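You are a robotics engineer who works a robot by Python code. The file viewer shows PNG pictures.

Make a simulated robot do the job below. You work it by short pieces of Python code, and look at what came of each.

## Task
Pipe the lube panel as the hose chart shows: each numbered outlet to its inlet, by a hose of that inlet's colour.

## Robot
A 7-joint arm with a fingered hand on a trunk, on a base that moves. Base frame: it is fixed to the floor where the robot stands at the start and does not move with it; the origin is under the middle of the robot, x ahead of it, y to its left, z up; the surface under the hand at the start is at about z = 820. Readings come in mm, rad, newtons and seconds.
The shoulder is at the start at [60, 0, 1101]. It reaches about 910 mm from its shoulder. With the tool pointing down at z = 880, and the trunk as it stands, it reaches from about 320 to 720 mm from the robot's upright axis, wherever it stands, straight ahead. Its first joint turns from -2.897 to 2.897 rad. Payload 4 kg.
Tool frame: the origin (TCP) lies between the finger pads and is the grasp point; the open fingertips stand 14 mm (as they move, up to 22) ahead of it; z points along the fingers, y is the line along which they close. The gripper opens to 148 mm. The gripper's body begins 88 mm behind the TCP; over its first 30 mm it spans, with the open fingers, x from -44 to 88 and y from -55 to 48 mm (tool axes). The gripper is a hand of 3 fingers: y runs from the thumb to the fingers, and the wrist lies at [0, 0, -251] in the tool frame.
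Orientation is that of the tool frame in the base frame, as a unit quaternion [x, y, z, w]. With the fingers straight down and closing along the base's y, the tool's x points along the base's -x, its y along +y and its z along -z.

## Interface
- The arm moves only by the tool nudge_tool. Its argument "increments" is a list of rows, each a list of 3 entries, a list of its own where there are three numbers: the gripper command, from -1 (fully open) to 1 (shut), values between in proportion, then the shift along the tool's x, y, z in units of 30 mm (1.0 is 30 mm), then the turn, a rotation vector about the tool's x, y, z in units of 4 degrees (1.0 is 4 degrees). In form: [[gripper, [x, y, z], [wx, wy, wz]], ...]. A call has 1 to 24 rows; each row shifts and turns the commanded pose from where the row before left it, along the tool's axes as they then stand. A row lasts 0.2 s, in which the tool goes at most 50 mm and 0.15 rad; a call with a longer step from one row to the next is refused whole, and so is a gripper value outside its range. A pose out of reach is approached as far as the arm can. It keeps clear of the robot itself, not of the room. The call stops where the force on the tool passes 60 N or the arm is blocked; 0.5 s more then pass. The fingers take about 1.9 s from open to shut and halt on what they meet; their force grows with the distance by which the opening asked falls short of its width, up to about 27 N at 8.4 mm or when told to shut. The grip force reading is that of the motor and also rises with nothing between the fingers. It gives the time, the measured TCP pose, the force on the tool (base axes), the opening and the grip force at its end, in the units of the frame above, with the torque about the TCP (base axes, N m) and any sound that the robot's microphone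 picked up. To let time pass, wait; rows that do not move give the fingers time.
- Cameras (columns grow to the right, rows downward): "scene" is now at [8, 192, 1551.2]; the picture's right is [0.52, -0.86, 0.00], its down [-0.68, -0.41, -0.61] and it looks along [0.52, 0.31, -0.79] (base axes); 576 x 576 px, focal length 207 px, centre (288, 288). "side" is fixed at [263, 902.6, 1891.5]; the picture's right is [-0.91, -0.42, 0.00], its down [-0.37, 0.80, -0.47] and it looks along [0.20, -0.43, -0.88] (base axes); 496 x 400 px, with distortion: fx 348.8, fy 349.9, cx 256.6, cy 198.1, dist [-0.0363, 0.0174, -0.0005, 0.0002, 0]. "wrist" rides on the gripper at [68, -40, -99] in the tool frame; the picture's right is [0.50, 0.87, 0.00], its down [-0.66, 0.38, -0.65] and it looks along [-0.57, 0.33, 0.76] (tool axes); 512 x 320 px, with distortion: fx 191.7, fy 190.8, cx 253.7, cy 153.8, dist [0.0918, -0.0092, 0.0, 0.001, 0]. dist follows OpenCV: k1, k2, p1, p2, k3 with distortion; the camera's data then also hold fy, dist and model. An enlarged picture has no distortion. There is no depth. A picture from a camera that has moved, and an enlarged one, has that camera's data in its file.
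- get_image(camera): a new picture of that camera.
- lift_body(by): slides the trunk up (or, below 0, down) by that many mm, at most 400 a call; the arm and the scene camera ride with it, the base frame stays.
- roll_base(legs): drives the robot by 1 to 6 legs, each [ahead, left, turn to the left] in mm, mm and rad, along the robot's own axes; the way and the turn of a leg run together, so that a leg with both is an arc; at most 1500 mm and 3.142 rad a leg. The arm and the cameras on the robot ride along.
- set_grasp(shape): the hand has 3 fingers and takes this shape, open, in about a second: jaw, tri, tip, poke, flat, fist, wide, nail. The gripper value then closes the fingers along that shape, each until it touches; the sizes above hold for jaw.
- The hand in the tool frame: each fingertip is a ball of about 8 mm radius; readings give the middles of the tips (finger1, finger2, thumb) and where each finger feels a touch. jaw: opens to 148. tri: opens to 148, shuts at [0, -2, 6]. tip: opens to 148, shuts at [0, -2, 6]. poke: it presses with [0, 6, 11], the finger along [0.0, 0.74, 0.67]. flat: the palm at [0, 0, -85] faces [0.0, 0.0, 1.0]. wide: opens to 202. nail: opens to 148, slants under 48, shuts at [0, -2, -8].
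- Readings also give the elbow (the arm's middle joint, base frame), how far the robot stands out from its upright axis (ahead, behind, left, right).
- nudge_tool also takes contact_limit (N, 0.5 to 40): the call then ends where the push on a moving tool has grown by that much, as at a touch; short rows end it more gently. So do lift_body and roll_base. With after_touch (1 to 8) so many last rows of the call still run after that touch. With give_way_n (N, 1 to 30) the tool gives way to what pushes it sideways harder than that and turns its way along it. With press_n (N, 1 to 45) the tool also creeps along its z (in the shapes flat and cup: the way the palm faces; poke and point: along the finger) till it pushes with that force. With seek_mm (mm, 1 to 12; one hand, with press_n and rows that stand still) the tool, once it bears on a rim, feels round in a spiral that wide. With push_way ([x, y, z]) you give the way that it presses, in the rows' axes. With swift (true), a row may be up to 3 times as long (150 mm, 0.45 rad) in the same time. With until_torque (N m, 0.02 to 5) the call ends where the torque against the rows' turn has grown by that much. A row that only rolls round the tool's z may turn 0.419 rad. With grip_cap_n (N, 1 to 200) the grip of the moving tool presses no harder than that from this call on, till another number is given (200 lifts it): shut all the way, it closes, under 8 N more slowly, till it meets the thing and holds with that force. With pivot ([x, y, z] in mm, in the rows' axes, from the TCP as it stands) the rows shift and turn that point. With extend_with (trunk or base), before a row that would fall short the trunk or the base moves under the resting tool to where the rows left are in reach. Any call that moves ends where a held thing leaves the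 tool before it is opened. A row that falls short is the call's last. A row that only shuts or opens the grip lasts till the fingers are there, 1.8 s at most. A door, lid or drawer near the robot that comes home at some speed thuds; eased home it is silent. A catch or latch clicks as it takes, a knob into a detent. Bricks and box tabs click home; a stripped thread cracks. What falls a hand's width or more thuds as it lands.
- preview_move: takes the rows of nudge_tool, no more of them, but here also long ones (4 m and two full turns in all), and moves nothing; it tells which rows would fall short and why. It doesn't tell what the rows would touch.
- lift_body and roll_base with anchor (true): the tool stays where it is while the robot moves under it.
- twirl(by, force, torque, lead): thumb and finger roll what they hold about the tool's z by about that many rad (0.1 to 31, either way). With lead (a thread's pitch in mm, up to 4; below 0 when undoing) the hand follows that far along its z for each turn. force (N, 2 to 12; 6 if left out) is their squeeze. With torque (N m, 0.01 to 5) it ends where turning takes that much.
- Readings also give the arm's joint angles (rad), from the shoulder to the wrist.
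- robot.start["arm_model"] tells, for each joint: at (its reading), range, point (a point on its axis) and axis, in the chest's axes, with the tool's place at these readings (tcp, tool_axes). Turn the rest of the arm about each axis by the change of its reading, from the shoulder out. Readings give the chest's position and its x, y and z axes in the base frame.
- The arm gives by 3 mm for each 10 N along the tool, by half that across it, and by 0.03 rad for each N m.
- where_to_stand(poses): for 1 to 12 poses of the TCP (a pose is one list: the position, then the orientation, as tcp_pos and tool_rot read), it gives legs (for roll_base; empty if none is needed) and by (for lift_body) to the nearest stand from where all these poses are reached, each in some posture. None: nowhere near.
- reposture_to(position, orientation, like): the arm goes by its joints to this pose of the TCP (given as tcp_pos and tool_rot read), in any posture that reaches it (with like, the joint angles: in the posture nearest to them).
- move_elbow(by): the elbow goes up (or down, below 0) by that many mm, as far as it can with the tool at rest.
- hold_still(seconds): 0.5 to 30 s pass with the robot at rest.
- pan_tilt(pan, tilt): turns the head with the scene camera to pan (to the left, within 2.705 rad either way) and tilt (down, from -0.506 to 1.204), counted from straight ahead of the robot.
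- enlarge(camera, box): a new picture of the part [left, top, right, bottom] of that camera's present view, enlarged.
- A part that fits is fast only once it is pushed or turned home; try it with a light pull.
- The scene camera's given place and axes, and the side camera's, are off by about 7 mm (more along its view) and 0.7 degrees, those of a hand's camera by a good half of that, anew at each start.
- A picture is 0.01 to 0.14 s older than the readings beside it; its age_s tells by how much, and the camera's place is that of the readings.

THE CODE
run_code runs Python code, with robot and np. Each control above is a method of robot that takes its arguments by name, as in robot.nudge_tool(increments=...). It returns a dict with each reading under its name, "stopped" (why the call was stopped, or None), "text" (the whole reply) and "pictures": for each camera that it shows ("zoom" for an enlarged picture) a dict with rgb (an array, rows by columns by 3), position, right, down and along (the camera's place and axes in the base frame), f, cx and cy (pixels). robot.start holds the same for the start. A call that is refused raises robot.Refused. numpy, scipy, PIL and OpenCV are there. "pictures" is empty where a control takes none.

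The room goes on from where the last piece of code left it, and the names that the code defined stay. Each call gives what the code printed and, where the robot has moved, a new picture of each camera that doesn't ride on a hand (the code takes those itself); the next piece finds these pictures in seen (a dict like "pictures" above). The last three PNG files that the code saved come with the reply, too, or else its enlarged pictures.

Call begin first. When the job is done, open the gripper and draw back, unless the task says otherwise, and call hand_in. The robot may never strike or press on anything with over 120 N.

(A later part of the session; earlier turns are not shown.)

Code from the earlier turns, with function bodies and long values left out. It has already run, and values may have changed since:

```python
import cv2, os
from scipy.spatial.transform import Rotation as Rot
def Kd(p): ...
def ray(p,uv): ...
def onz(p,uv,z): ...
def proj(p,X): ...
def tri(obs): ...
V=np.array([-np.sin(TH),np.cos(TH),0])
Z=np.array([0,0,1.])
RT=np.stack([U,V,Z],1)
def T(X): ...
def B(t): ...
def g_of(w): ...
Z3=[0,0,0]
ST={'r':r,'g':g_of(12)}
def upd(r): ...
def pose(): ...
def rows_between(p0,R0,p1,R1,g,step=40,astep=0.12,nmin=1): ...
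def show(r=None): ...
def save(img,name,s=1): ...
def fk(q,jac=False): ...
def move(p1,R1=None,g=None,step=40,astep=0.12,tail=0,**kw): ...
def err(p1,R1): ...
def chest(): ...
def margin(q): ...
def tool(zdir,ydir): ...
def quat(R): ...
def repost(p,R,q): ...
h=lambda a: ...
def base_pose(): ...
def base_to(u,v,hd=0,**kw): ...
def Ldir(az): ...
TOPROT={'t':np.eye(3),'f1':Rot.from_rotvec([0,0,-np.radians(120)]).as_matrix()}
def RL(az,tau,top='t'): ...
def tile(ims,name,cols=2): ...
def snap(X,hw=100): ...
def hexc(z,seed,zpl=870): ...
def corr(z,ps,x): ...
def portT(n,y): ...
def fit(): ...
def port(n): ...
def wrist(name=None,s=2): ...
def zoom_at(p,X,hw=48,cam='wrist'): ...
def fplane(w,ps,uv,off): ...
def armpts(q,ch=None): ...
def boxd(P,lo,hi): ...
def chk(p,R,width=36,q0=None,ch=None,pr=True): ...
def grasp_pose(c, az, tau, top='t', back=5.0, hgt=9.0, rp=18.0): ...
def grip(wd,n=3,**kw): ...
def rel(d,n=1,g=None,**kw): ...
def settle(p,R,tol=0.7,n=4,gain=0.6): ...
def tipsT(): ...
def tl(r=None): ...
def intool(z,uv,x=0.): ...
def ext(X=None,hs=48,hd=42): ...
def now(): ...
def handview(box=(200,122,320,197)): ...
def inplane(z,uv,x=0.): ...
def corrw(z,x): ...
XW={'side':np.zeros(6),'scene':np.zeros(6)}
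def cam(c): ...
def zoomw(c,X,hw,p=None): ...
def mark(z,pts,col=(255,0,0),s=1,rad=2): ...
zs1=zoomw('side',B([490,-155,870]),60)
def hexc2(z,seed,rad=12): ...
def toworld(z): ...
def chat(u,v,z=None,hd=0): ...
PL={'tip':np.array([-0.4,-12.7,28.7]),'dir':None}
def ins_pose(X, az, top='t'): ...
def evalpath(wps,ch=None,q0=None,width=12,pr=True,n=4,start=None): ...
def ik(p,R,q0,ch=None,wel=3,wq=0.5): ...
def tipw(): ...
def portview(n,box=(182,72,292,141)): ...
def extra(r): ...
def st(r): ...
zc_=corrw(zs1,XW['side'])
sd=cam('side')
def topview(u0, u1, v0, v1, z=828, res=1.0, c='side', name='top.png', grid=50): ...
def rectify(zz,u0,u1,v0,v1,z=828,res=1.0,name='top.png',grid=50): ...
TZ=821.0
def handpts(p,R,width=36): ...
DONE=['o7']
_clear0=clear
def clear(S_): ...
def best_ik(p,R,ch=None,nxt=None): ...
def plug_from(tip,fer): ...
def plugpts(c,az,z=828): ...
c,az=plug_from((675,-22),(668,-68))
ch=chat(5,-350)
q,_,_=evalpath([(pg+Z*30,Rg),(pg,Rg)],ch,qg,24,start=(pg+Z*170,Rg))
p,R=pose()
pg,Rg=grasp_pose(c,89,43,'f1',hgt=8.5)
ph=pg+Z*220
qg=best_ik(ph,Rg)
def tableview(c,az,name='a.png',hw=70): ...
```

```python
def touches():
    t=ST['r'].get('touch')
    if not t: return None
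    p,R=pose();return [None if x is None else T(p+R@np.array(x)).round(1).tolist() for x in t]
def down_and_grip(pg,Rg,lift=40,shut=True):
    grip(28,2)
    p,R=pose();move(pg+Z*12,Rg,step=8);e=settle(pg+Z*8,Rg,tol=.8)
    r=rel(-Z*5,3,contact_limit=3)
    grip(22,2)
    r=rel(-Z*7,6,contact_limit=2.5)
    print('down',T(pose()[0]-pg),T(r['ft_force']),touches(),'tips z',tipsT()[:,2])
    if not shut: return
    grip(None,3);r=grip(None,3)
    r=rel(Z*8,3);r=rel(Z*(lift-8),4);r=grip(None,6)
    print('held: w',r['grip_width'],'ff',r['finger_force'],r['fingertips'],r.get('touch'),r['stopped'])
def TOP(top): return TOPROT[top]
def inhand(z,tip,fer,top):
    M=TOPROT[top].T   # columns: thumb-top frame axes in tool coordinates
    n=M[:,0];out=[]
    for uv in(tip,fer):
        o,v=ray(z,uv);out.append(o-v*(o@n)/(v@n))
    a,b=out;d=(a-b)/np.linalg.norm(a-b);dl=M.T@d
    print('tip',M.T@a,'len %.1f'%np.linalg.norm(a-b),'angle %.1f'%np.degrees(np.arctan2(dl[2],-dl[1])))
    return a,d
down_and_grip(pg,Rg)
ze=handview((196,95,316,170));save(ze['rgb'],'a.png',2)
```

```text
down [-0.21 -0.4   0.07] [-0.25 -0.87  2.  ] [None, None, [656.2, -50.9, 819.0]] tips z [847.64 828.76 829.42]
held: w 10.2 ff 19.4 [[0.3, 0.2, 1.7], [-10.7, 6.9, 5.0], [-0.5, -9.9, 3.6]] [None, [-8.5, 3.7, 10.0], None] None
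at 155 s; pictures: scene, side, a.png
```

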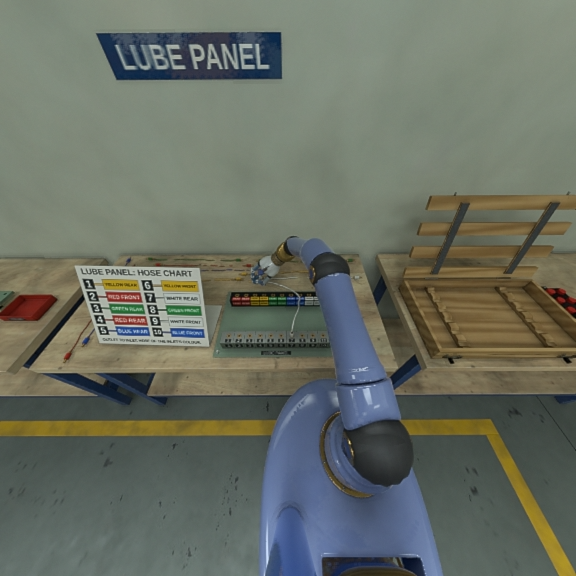

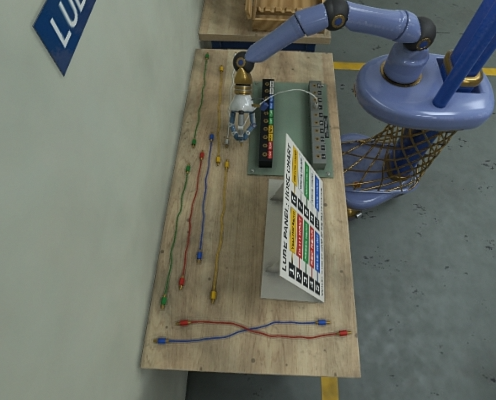

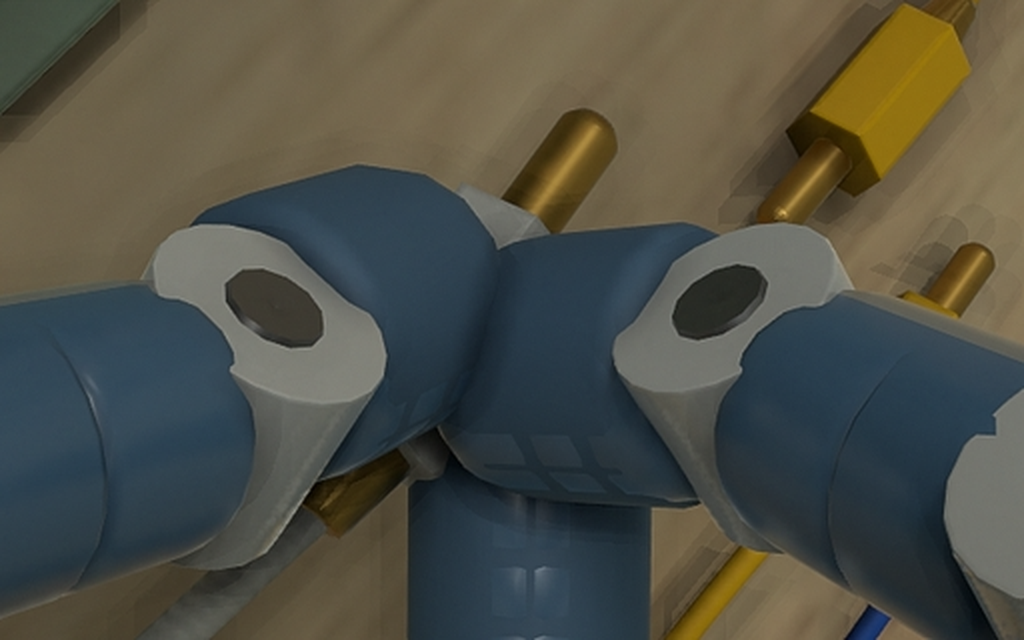

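```python
def inhand(z,tip,fer,top,off=0.):
    M=TOPROT[top].T;n=M[:,0];out=[]
    for uv in(tip,fer):
        o,v=ray(z,uv);out.append(o-v*(o@n-off)/(v@n))
    a,b=out;d=(a-b)/np.linalg.norm(a-b);dl=M.T@d
    print('tip',M.T@a,'len %.1f'%np.linalg.norm(a-b),'angle %.1f'%np.degrees(np.arctan2(dl[2],-dl[1])))
    return a,d
print(np.array(ST['r']['fingertips'])@TOPROT['f1'].T)
PL['tip'],PL['dir']=inhand(ze,h((596,120)),h((316,518)),'f1')
move(B([660,-150,950]),RL(60,15,'f1'),step=25,astep=.1);show();tl()
move(B([630,-290,965]),RL(-30,-15,'f1'),step=25,astep=.1);show()
PN=port('i10');p1,R1=ins_pose(PN+Z*12,-72,'f1')
move(p1+Z*30,R1,step=25,astep=.1);show();move(p1,R1,step=10);print(settle(p1,R1,tol=1));now();show();tl()
BX={'t':(182,72,312,153),'f1':(200,72,330,153)}
def views(n,top,name='a.png'):
    z,im=portview(n,BX[top]);e2=zoomw('side',port(n)+Z*20,16);e1=zoomw('scene',port(n)+Z*20,16)
    a=mark(e2,[port(n),tipw()],rad=1);b=mark(e1,[port(n),tipw()],rad=1)[91:485,32:560]
    o=np.vstack([im,np.hstack([a,b])]);save(o,name);VW.update(z=z,e1=e1,e2=e2)
VW={}
views('i10','f1')
```

```text
[[ 0.02 -0.36  1.7 ]
 [11.33  5.82  5.  ]
 [-8.32  5.38  3.6 ]]
tip [-0.   -8.06 34.27] len 46.7 angle 55.5
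t 157.1 T [ 658.78 -152.51  948.  ] F(T) [ 0.29 -0.34 -0.1 ] w 10.3 ff 18.4 stop None q [-0.41, 0.85, -0.286, 1.187, 0.49, 0.99, -0.002]
  tips [[0.3, 0.2, 1.7], [-10.7, 6.9, 5.0], [-0.5, -9.9, 3.6]] touch [None, [-9.7, 3.0, 10.3], None] []
t 161.1 T [ 631.19 -287.32  966.  ] F(T) [-0.78  0.21  0.5 ] w 10.5 ff 18.5 stop None q [-0.286, 1.059, -0.613, 0.812, 0.621, 1.637, 1.408]
t 163.3 T [ 589.58 -340.76  947.4 ] F(T) [-0.33 -1.05 -0.5 ] w 10.5 ff 19.1 stop None q [-0.099, 0.948, -0.569, 1.222, 0.913, 1.569, 1.71]
(array([0.2, 0.5, 0.1]), np.float64(0.2))
t 166.6 T [ 589.57 -338.16  916.2 ] F(T) [ 0.  0. -1.] w 10.5 ff 18.6 stop None q [-0.103, 1.004, -0.576, 1.225, 0.944, 1.543, 1.676]
  tips [[0.3, 1.6, 1.1], [-10.7, 6.9, 5.0], [-0.5, -9.9, 3.6]] touch [None, [-9.3, 2.7, 10.2], None] []
at 167 s; pictures: scene, side, a.png
```

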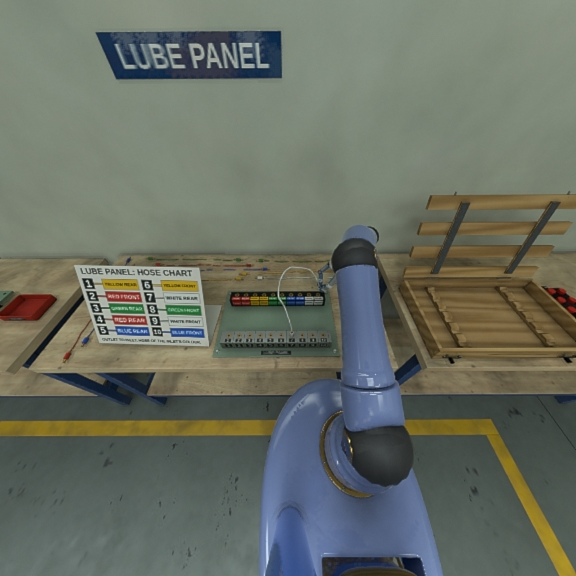

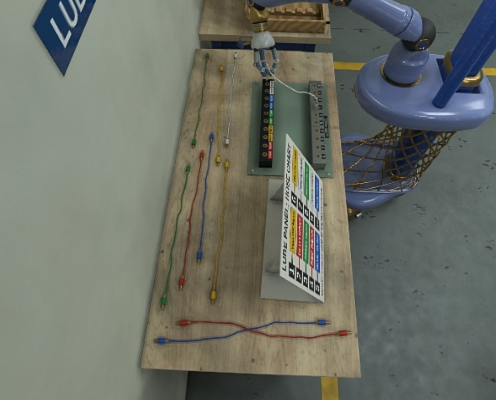

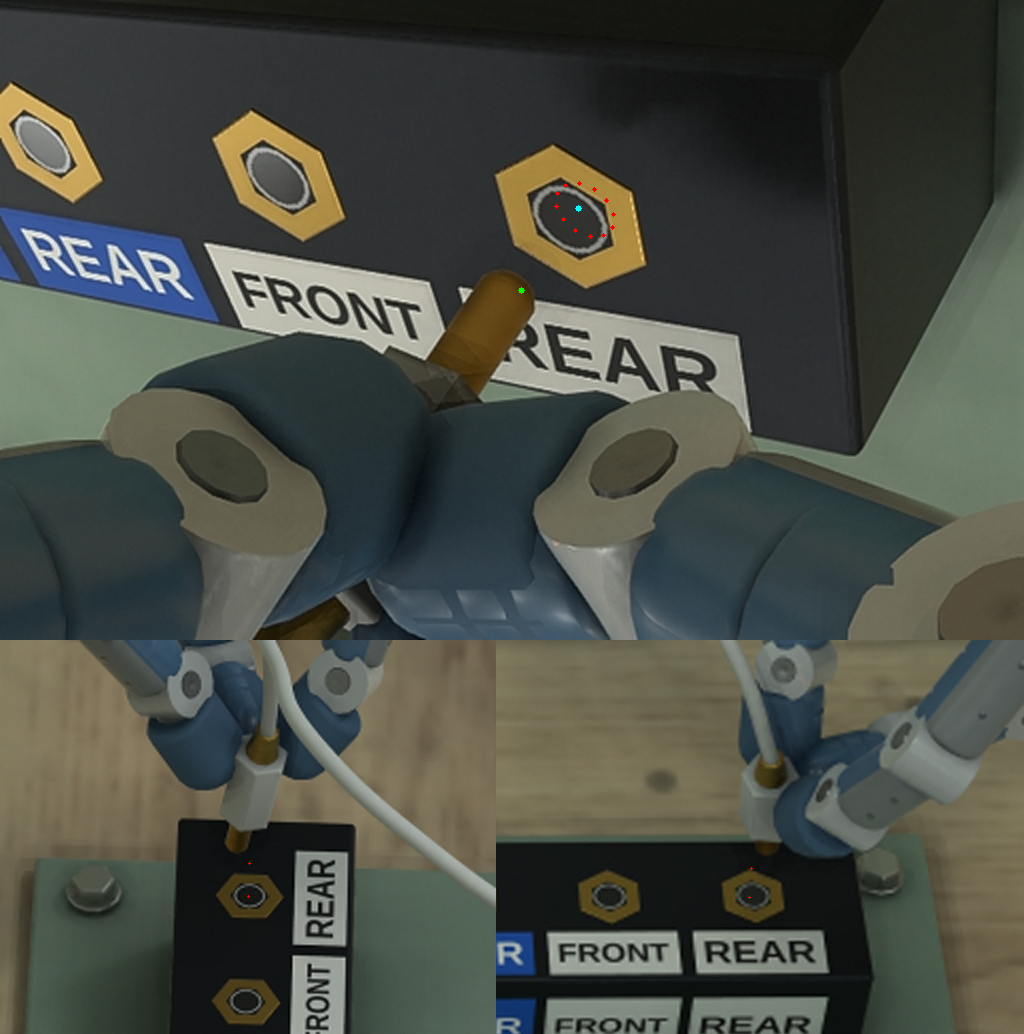

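```python
def meas(tip_s,fer_s,tip_c=None,fer_c=None,tip_w=None,fer_w=None,setit=True):
    # pixel picks in the combined picture: side, scene, wrist
    p,R=pose();out=[]
    for s_,c_,w_ in((tip_s,tip_c,tip_w),(fer_s,fer_c,fer_w)):
        obs=[]
        if s_: obs.append((VW['e2'],(s_[0],s_[1]-640)))
        if c_: obs.append((VW['e1'],(c_[0]-496+32,c_[1]-640+91)))
        if w_: obs.append((VW['z'],h(w_)))
        X,e=tri(obs);out.append(X);print(T(X-PN),e)
    a,b=out;d=(a-b)/np.linalg.norm(a-b);print('len %.1f'%np.linalg.norm(a-b),'dir',T(d),'tool',R.T@(a-p),R.T@d)
    if setit: PL['tip']=R.T@(a-p);PL['dir']=R.T@d
meas((235,850),(264,734),(766,852),(770,765),setit=False)
meas((235,850),(264,734),(766,852),(770,765),(513,283),setit=False)
```

```text
[ 4.15 -3.36 13.35] [0.28, 0.28]
[-2.77  0.84 56.25] [0.3, 0.3]
len 43.7 dir [ 0.16 -0.1  -0.98] tool [11.4   3.5  30.44] [0.65 0.23 0.73]
[ 3.73 -2.04 14.94] [0.52, 1.33, 1.06]
[-2.77  0.84 56.25] [0.3, 0.3]
len 41.9 dir [ 0.16 -0.07 -0.99] tool [ 9.63  2.47 29.93] [0.63 0.22 0.75]
at 167 s; pictures: none, as the robot has not moved
```

```python
meas((235,850),(264,734),(766,852),(770,765),(527,276))
def upright(X):
    p,R=pose();d=R@PL['dir'];ax=np.cross(d,-Z);s_=np.linalg.norm(ax)
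    R=Rot.from_rotvec(ax/max(s_,1e-9)*np.arctan2(s_,d@-Z)).as_matrix()@R
    return X-R@PL['tip'],R
PL['dir']=np.array([0.645,0.228,0.73]);PL['dir']/=np.linalg.norm(PL['dir'])
p1,R1=upright(PN+Z*3);chk(p1-Z*17,R1,0)
move(p1+Z*8,R1,step=5,astep=.05);move(p1,R1,step=3);print(settle(p1,R1,tol=.5));now();show();tl();print(T(tipw()-PN))
views('i10','f1')
```

```text
[ 3.96 -2.65 14.17] [0.32, 0.77, 0.6]
[-2.77  0.84 56.25] [0.3, 0.3]
len 42.8 dir [ 0.16 -0.08 -0.98] tool [10.49  2.93 30.2 ] [0.64 0.22 0.74]
q [ 0.22  1.14 -0.02  0.97  0.57  1.57  1.95] e 0.4 marg 0.44 hand {'iblock': -2} arm {}
(array([-0.4,  0.1, -0.2]), np.float64(0.2))
t 170.8 T [ 590.16 -338.3   903.5 ] F(T) [ 0.77 -0.75 -0.3 ] w 10.5 ff 19.0 stop None q [-0.003, 1.164, -0.517, 0.976, 0.958, 1.74, 1.808]
  tips [[0.3, 1.6, 1.1], [-10.7, 6.9, 5.0], [-0.5, -9.9, 3.6]] touch [None, [-9.5, 3.0, 10.3], None] []
[-0.26 -0.06  2.8 ]
at 171 s; pictures: scene, side, a.png
```

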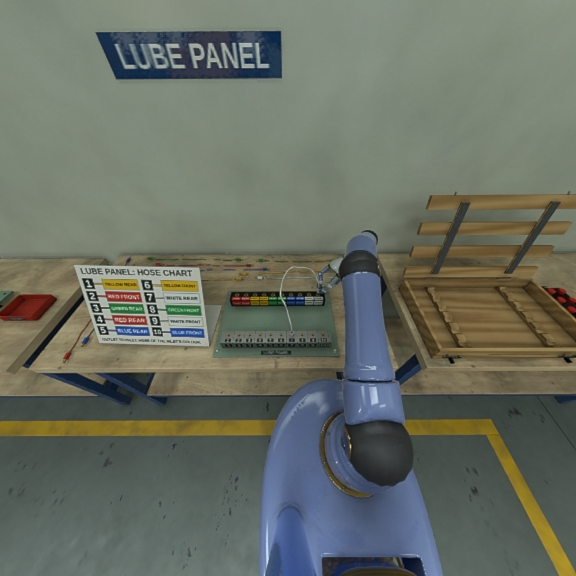

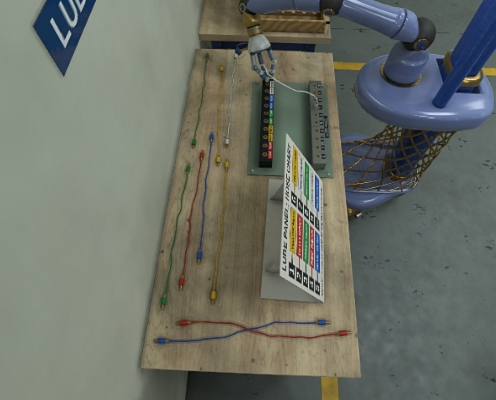

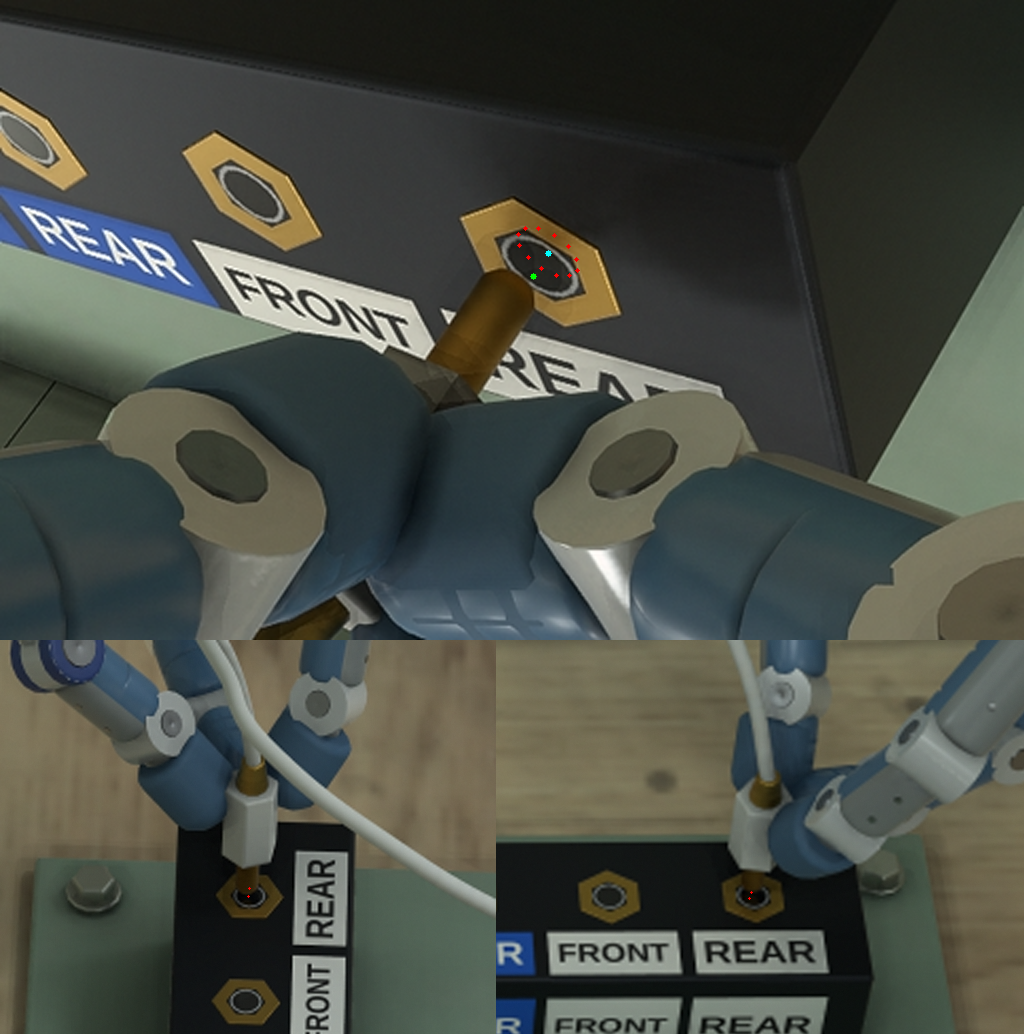

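```python
def push_in(maxF=18,verbose=False):
    log=[];snap=False;F0=T(now()['ft_force'])
    for i in range(24):
        r=rel(-Z*1.5,1);F=T(r['ft_force']);d=T(tipw()-PN);log.append((round(d[2],1),round(F[2],1)))
        if verbose: st(r)
        if r.get('heard'):
            print('heard',r['heard'],'at',d,F);snap='snap' in r['heard'];break
        if r['stopped']: print(r['stopped']);break
        if F[2]>5.5 and d[2]>-2.5: print('on the rim',d,F);break
        if F[2]>maxF or d[2]<-19: print('no snap',d,F);break
    print(' '.join('%.1f:%.1f'%x for x in log))
    return snap
def pull_test():
    rel(-Z*1.0,1);z0=pose()[0][2];ok=False
    for i in range(10):
        r=rel(Z*1.5,1);F=T(r['ft_force'])
        if F[2]<-3: ok=True;break
        if pose()[0][2]-z0>3 or r['stopped']: break
    print('pull',F,'rose %.1f'%(pose()[0][2]-z0),ok,r['stopped'])
    rel(-Z*1.2,1);return ok
def release(top,n):
    p,R=pose();L=-R[:,2].copy();L[2]=0;L/=np.linalg.norm(L);g=g_of(13)
    rows=[[g,(R.T@d/30).tolist(),Z3] for d in(Z*2,Z*4+L*4,Z*4+L*6)]
    ST['g']=g;r=upd(robot.nudge_tool(increments=rows));r=rel(Z*25+L*25,3);DONE.append(n);print('released',n,T(r['ft_force']),r['stopped'])
def finish(n,top):
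    if push_in():
        if pull_test(): release(top,n)
    views(n,top)
finish('i10','f1')
```

```text
no snap [  0.04  -1.08 -19.47] [-1.93 -2.56  3.5 ]
1.8:-0.1 -0.5:0.6 -2.2:0.5 -2.3:1.7 -4.6:2.7 -4.9:3.4 -7.4:2.9 -8.6:3.4 -8.8:6.5 -9.1:7.6 -11.4:8.9 -12.1:10.8 -16.6:1.1 -17.6:0.8 -19.5:3.5
at 179 s; pictures: scene, side, a.png
```

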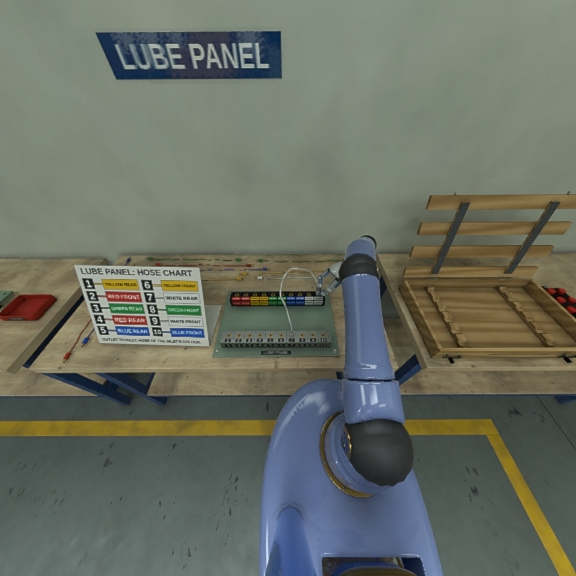

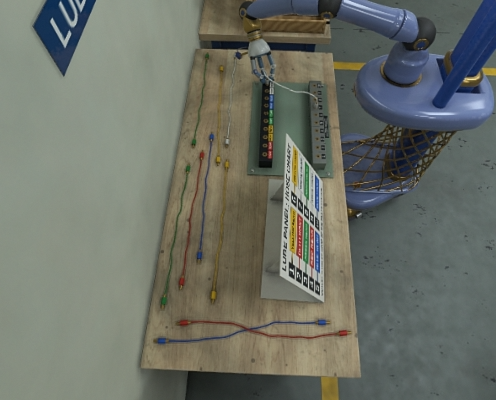

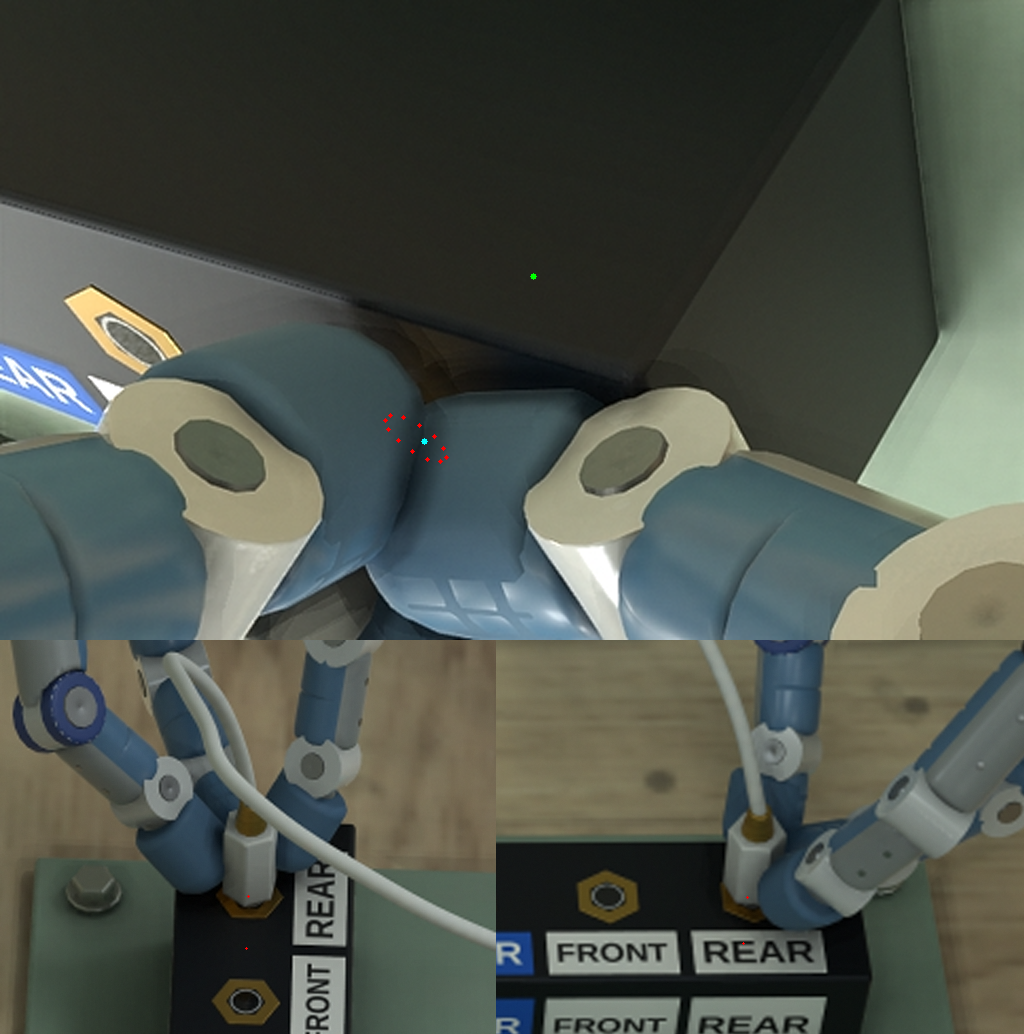

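```python
tl();release('f1','i10');DONE.remove('i10');now()
z=toworld(handview((190,60,350,160)));save(mark(z,[PN,PN+Z*22,PN+Z*30],s=2),'a.png')
e2=zoomw('side',PN+Z*15,12);e3=zoomw('side',port('o7')+Z*15,12)
tile([mark(e2,[PN,PN+Z*30],rad=1),mark(e3,[port('o7'),port('o7')+Z*30],rad=1)],'b.png')
```

```text
tips [[0.5, 0.9, 3.7], [-10.8, 7.1, 5.4], [0.3, -11.0, 4.3]] touch [[18.1, 8.1, -1.8], [-9.8, 2.1, 10.5], None] []
released i10 [ 0.34  0.83 -0.3 ] None
at 183 s; pictures: scene, side, a.png, b.png
```

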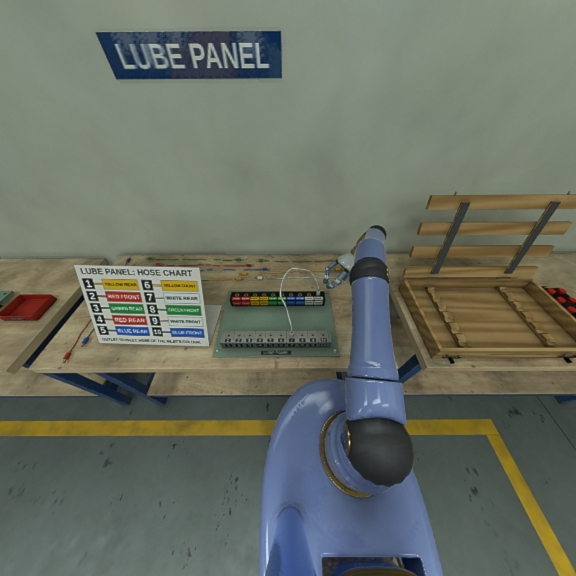

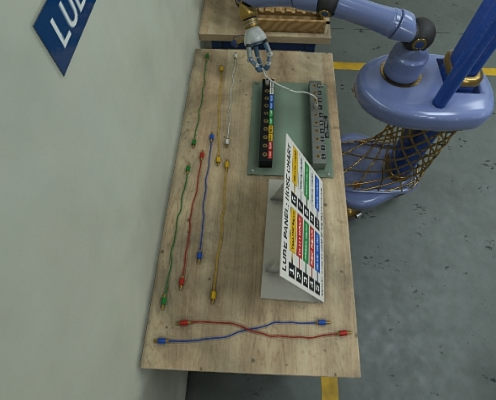

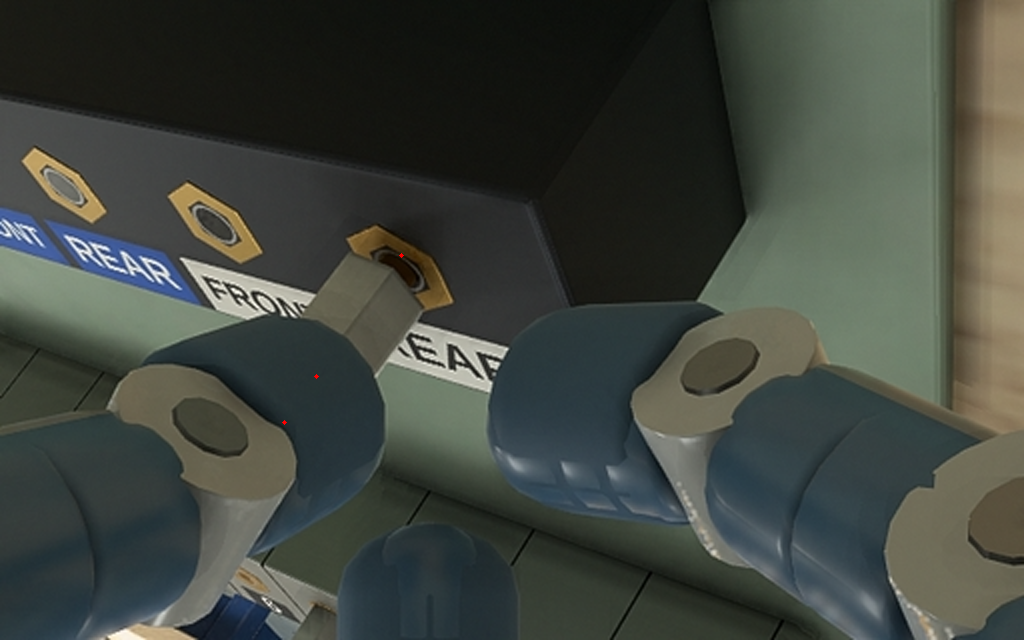

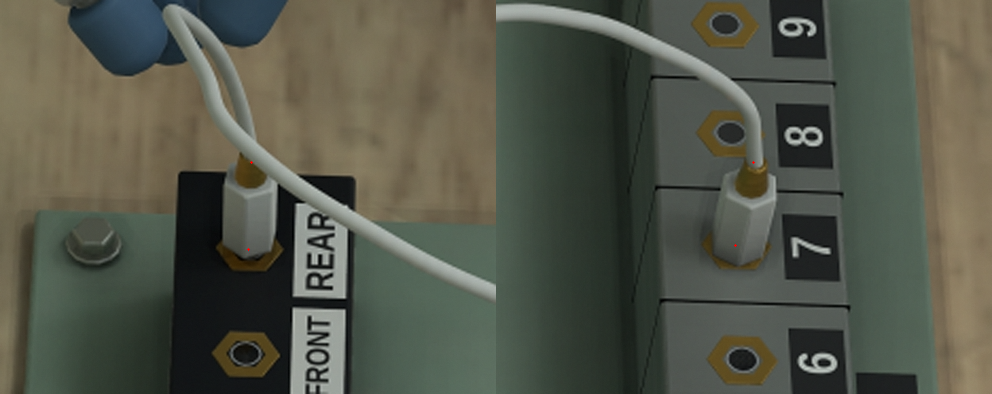

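```python
def pair_pose(X,az,tau,top,r_=11.):
    return X-RL(az,tau)@np.array([0,r_/2,6.]),RL(az,tau,top)
def press_home(n,az,top,tau=-42,maxF=22,h0=37):
    global PN
    PN=port(n);L=Ldir(az)
    p1,R1=pair_pose(PN+Z*h0+L*0.5,az,tau,top)
    grip(15,2);move(p1+L*22+Z*4,R1,step=15,astep=.08);move(p1,R1,step=6);print(settle(p1,R1,tol=.8),T(ST['r']['ft_force']))
    grip(7,3);tl();log=[];snap=False
    for i in range(16):
        r=rel(-Z*1.5,1);F=T(r['ft_force']);hh=pose()[0][2]-p1[2]+h0;log.append((hh,F[2]))
        if r.get('heard'): print('heard',r['heard'],F);snap='snap' in r['heard'];break
        if F[2]>maxF or hh<22 or r['stopped']: break
    print(' '.join('%.1f:%.1f'%x for x in log),F);tl()
    return snap
ok=press_home('i10',-72,'f1');print(ok)
views('i10','f1')
```

```text
(array([0.2, 0.8, 1. ]), np.float64(0.3)) [-0.49  0.64 -0.5 ]
  tips [[5.8, 3.0, 2.7], [-7.0, 2.6, 3.5], [1.1, -9.1, 4.2]] touch None []
37.1:4.8 37.6:3.8 [-0.43 -0.25  3.8 ]
  tips [[7.2, 3.5, 2.8], [-10.4, 6.9, 7.2], [-0.8, -10.9, 5.6]] touch [[4.4, 6.0, 13.0], None, None] []
False
at 190 s; pictures: scene, side, a.png
```

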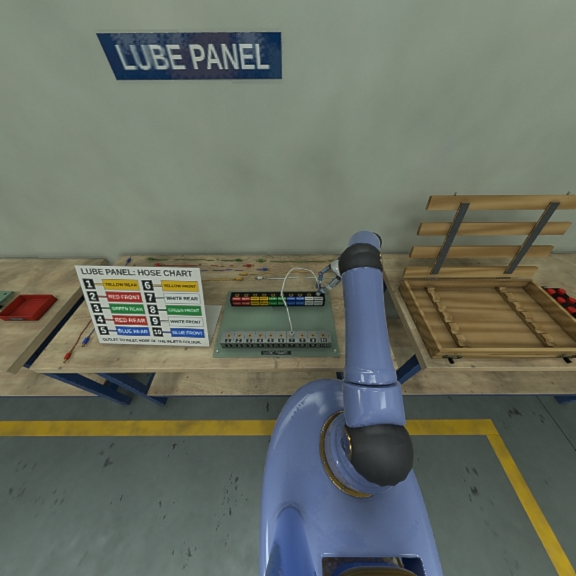

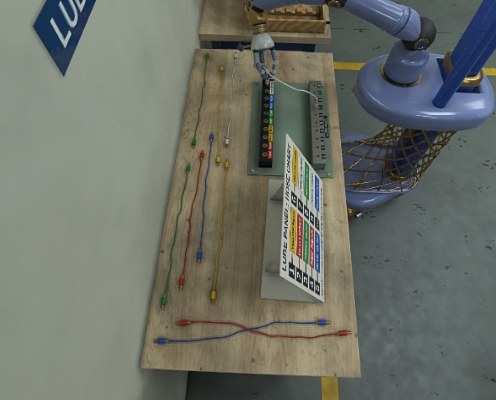

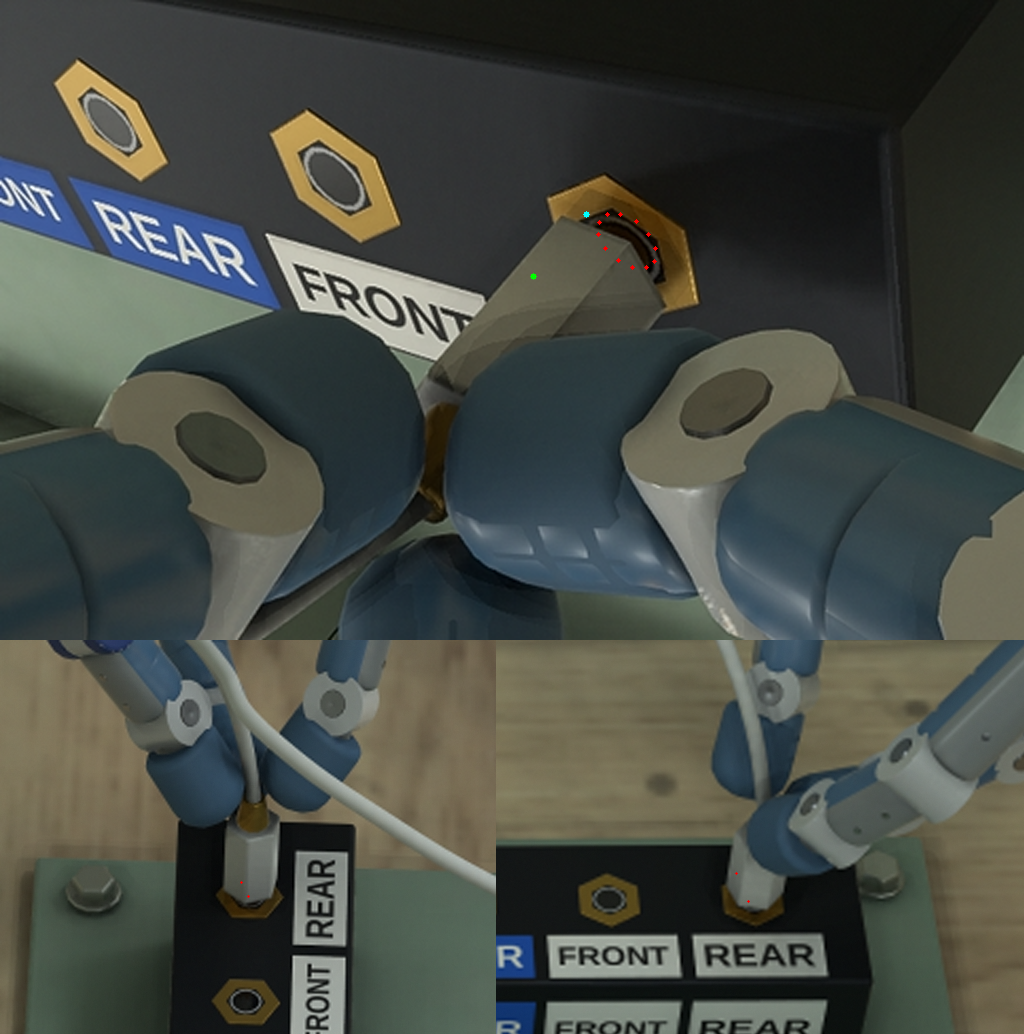

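```python
print(ST['r']['stopped']);print(touches(),T(PN),tipsT())
for i in range(10):
    r=rel(-Z*1.5,1);F=T(r['ft_force']);print(T(pose()[0]-PN),F,r['stopped'],r.get('heard'),touches())
    if r.get('heard') or F[2]>20: break
views('i10','f1')
```

```text
stopped in row 1: the held thing left the tool; the commanded pose is now the measured one
[[584.8, -332.5, 895.4], None, None] [ 585.49 -326.59  871.2 ] [[ 590.48 -338.77  902.18]
 [ 575.32 -329.96  907.93]
 [ 594.76 -324.42  909.58]]
[ 3.1  -8.46 40.  ] [ 1.23 -0.94  7.9 ] None None [[584.0, -332.9, 897.3], None, None]
[ 3.37 -8.58 39.6 ] [ 1.   -2.04 10.7 ] None None [[584.1, -331.9, 898.2], None, None]
[ 3.32 -8.44 33.8 ] [0.21 0.24 0.2 ] None None [None, [582.8, -326.1, 903.6], [588.0, -325.3, 902.8]]
[ 4.06 -7.45 31.4 ] [-0.51 -0.44  0.2 ] None None [None, [582.0, -326.2, 900.1], [589.3, -323.2, 900.8]]
[ 3.   -8.96 30.2 ] [-1.92 -0.72  3.1 ] None None [None, [579.2, -327.3, 895.9], [590.1, -324.0, 898.7]]
[ 2.85 -9.33 29.8 ] [-0.66  0.49  4.7 ] None None [None, [578.9, -328.4, 895.6], [590.5, -324.6, 896.9]]
[ 4.58 -9.83 31.1 ] [-0.48 -0.12  8.2 ] None None [None, [579.1, -327.9, 897.4], [591.6, -324.1, 897.1]]
[ 3.21 -8.18 29.1 ] [ 0.07 -0.35  8.6 ] None None [None, [578.2, -326.6, 895.3], [591.0, -323.0, 894.7]]
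[ 3.51 -7.98 26.3 ] [-1.01  0.96  9.1 ] None snap [None, [578.6, -327.3, 891.4], [592.0, -323.9, 892.8]]
at 196 s; pictures: scene, side, a.png
```

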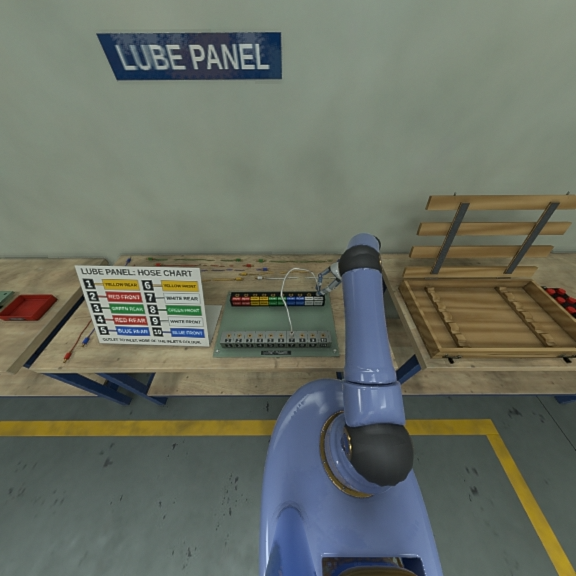

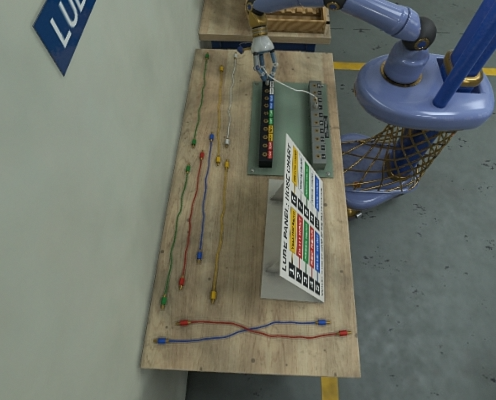

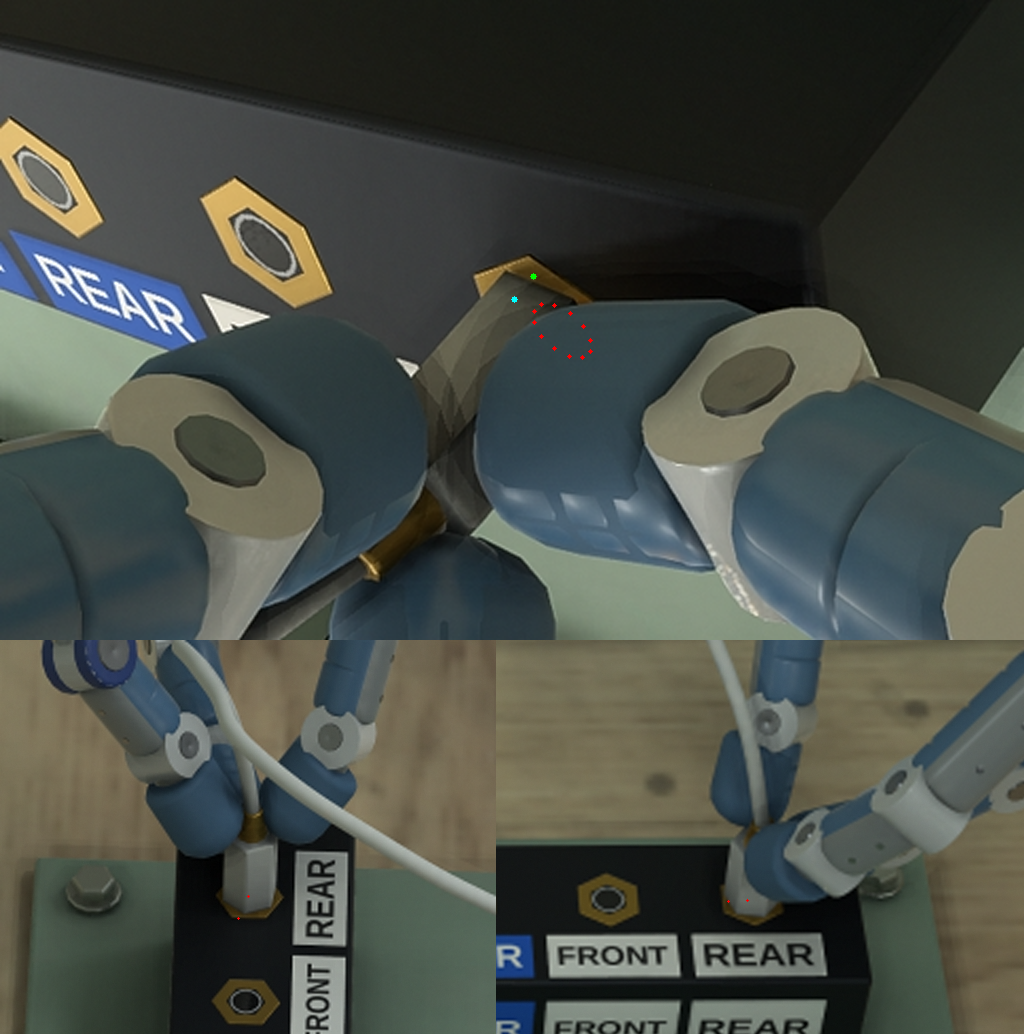

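```python
r=rel(-Z*1,1);print(T(r['ft_force']));rel(Z*4,1)
grip(15,2);L=Ldir(-72);rel(L*25+Z*8,3);DONE.append('i10');now()
z=toworld(handview((190,60,350,160)))
rel(L*30+Z*80,4);now();show()
e1=zoomw('scene',B([500,-260,950]),55);e2=zoomw('side',B([500,-260,950]),55)
tile([e1,e2,z],'a.png')
```

```text
[-1.75 -0.57  9.7 ]
t 202.5 T [ 606.31 -387.63  986.7 ] F(T) [0.67 0.05 0.2 ] w 15.2 ff 0.0 stop None q [0.103, 1.061, -0.515, 0.899, 0.956, 1.826, 1.784]
at 203 s; pictures: scene, side, a.png
```

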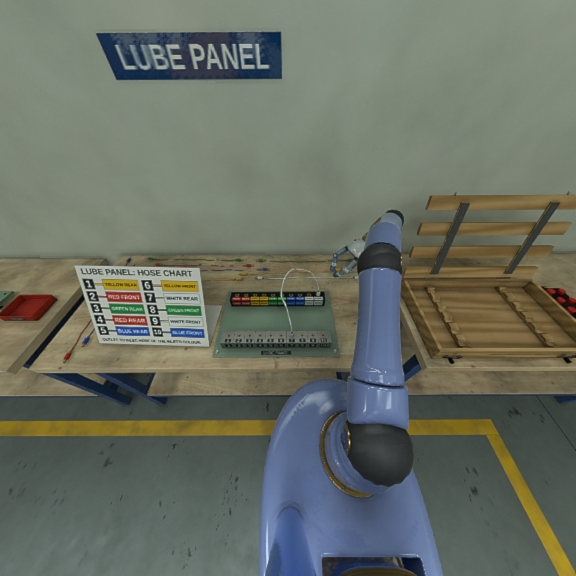

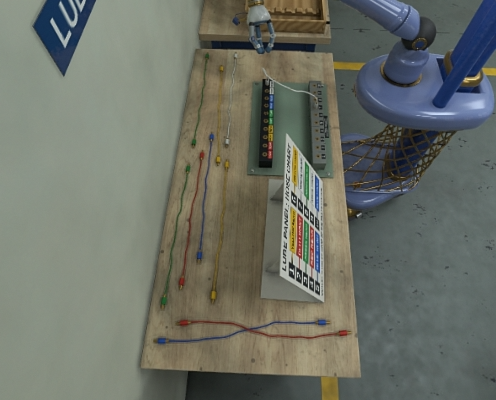

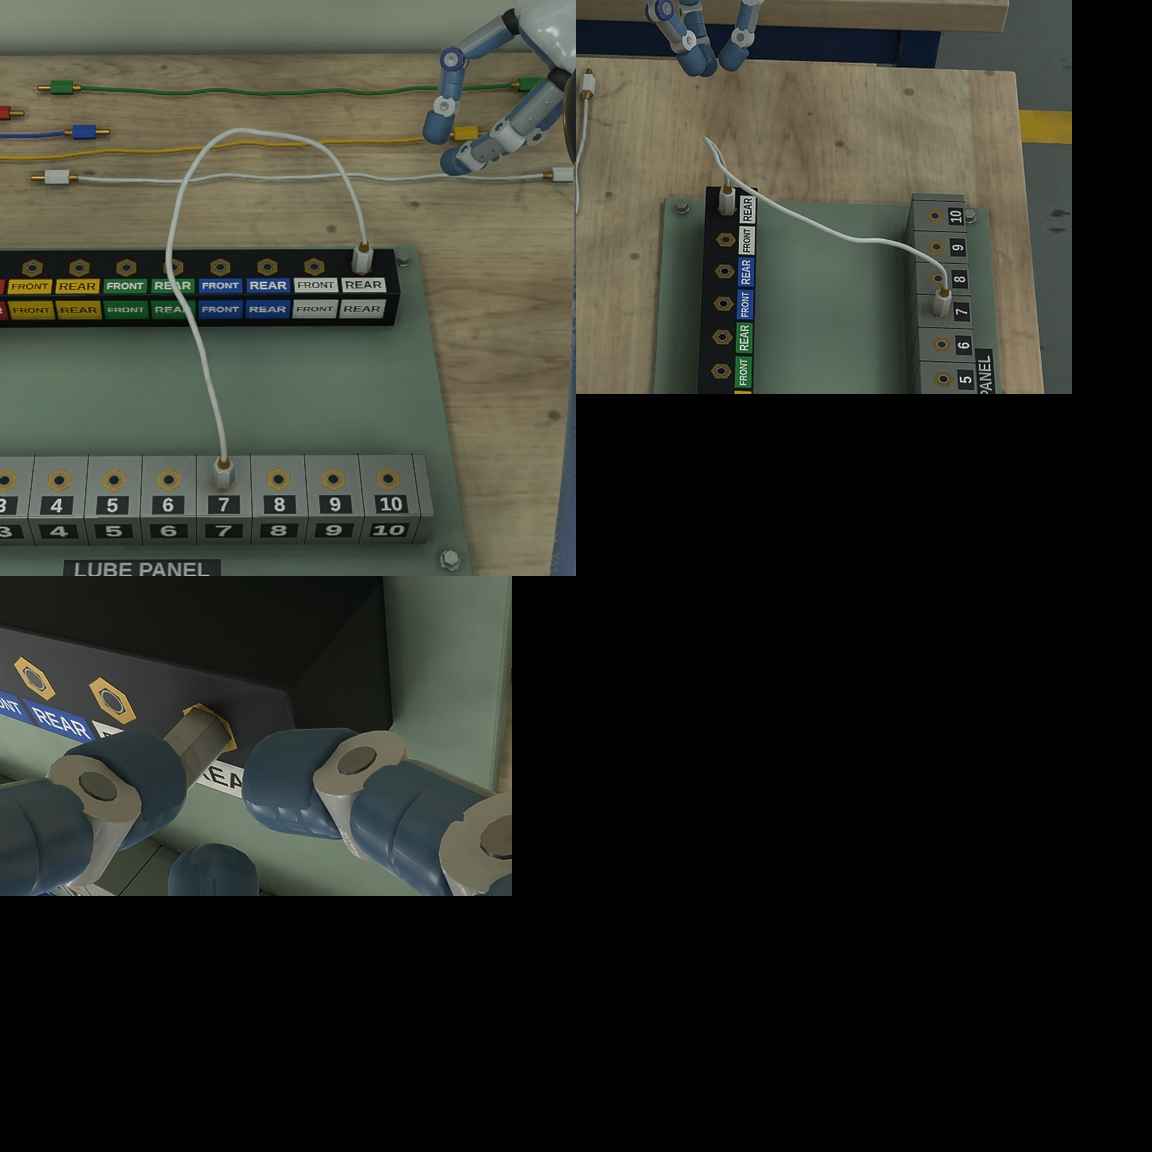

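```python
def curve3d(ea,pa,eb,pb):
    pb=np.array(pb,float);s_=np.r_[0,np.cumsum(np.linalg.norm(np.diff(pb,axis=0),axis=1))];t=np.linspace(0,s_[-1],120)
    dense=np.stack([np.interp(t,s_,pb[:,0]),np.interp(t,s_,pb[:,1])],1)
    for uv in pa:
        c=[tri([(ea,uv),(eb,tuple(b))]) for b in dense];e=np.array([x[1][0] for x in c])
        ks=[k for k in range(len(e)) if e[k]<2.5 and e[k]<=e[max(k-1,0)] and e[k]<=e[min(k+1,len(e)-1)]]
        print(uv,[T(c[k][0]).round().tolist() for k in ks])
curve3d(e1,[(360,215),(345,170),(320,143),(280,134),(240,130),(205,150),(180,195),(171,260),(190,320),(210,390)],e2,[(151,185),(147,160),(131,138),(137,155),(152,178),(180,197),(230,220),(280,240),(310,241),(345,252),(368,272),(369,290)])
_=topview(560,920,-600,-100,res=.6)
```

```text
(360, 215) [[589.0, -320.0, 930.0], [592.0, -321.0, 927.0]]
(345, 170) [[602.0, -306.0, 967.0], [603.0, -307.0, 966.0]]
(320, 143) [[604.0, -285.0, 991.0]]
(280, 134) [[598.0, -255.0, 1008.0], [600.0, -255.0, 1006.0]]
(240, 130) [[589.0, -225.0, 1020.0], [592.0, -226.0, 1017.0]]
(205, 150) [[572.0, -200.0, 1017.0]]
(180, 195) [[536.0, -183.0, 1010.0]]
(171, 260) [[492.0, -178.0, 993.0]]
(190, 320) [[455.0, -190.0, 975.0]]
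(210, 390) [[419.0, -204.0, 947.0]]
at 203 s; pictures: top.png
```

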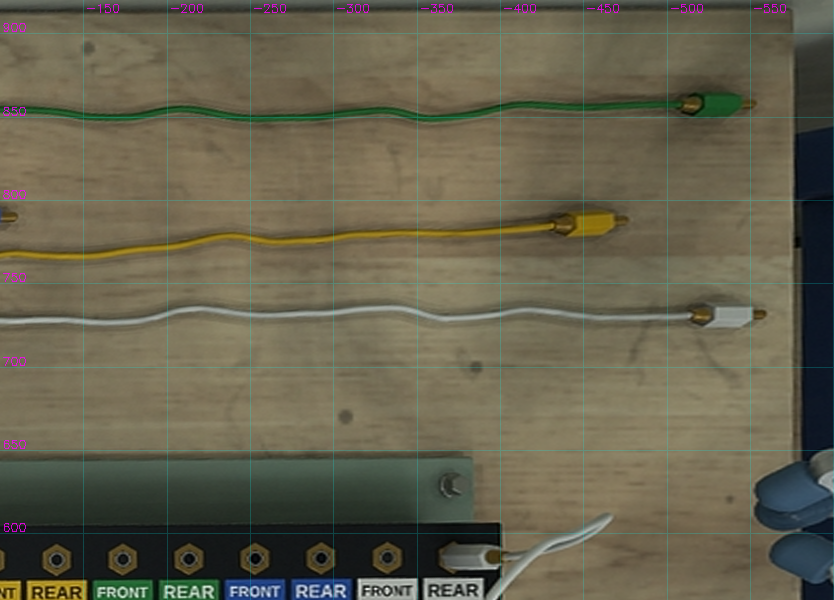

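```python
TOPROT['f2']=Rot.from_rotvec([0,0,np.radians(120)]).as_matrix()
move(B([520,-480,1100]),RL(-80,-10,'f1'));show()
r=upd(robot.lift_body(by=50));print(r['trunk travel left (down, up)'],chest()[0])
move(B([280,-640,1120]),RL(-80,0,'f1'));show()
pv,Rv=B([170,-740,900]),RL(90,25,'f2')
q=best_ik(pv+Z*150,Rv);print(q,chk(pv,Rv,148,q)[1])
```

```text
t 204.0 T [ 519.42 -477.74 1096.6 ] F(T) [0.89 0.06 0.4 ] w 15.3 ff 0.0 stop None q [-0.23, 0.545, -0.876, 1.415, 0.543, 1.501, 1.772]
[-584.0, 6.0] [ 140.6 -326.2 1147.3]
t 207.2 T [ 276.45 -637.85 1122.2 ] F(T) [ 0.5 -0.1 -0.6] w 15.3 ff 0.0 stop None q [-0.183, 0.07, -1.157, 1.998, 0.075, 1.114, 1.443]
q [ 1.36  0.81 -0.    1.65  0.1   1.12  2.24] e 0.1 marg 0.76 hand {} arm {}
[1.37 0.55 0.01 1.57 0.08 1.45 2.28] 0.12752619793001485
at 207 s; pictures: scene, side
```

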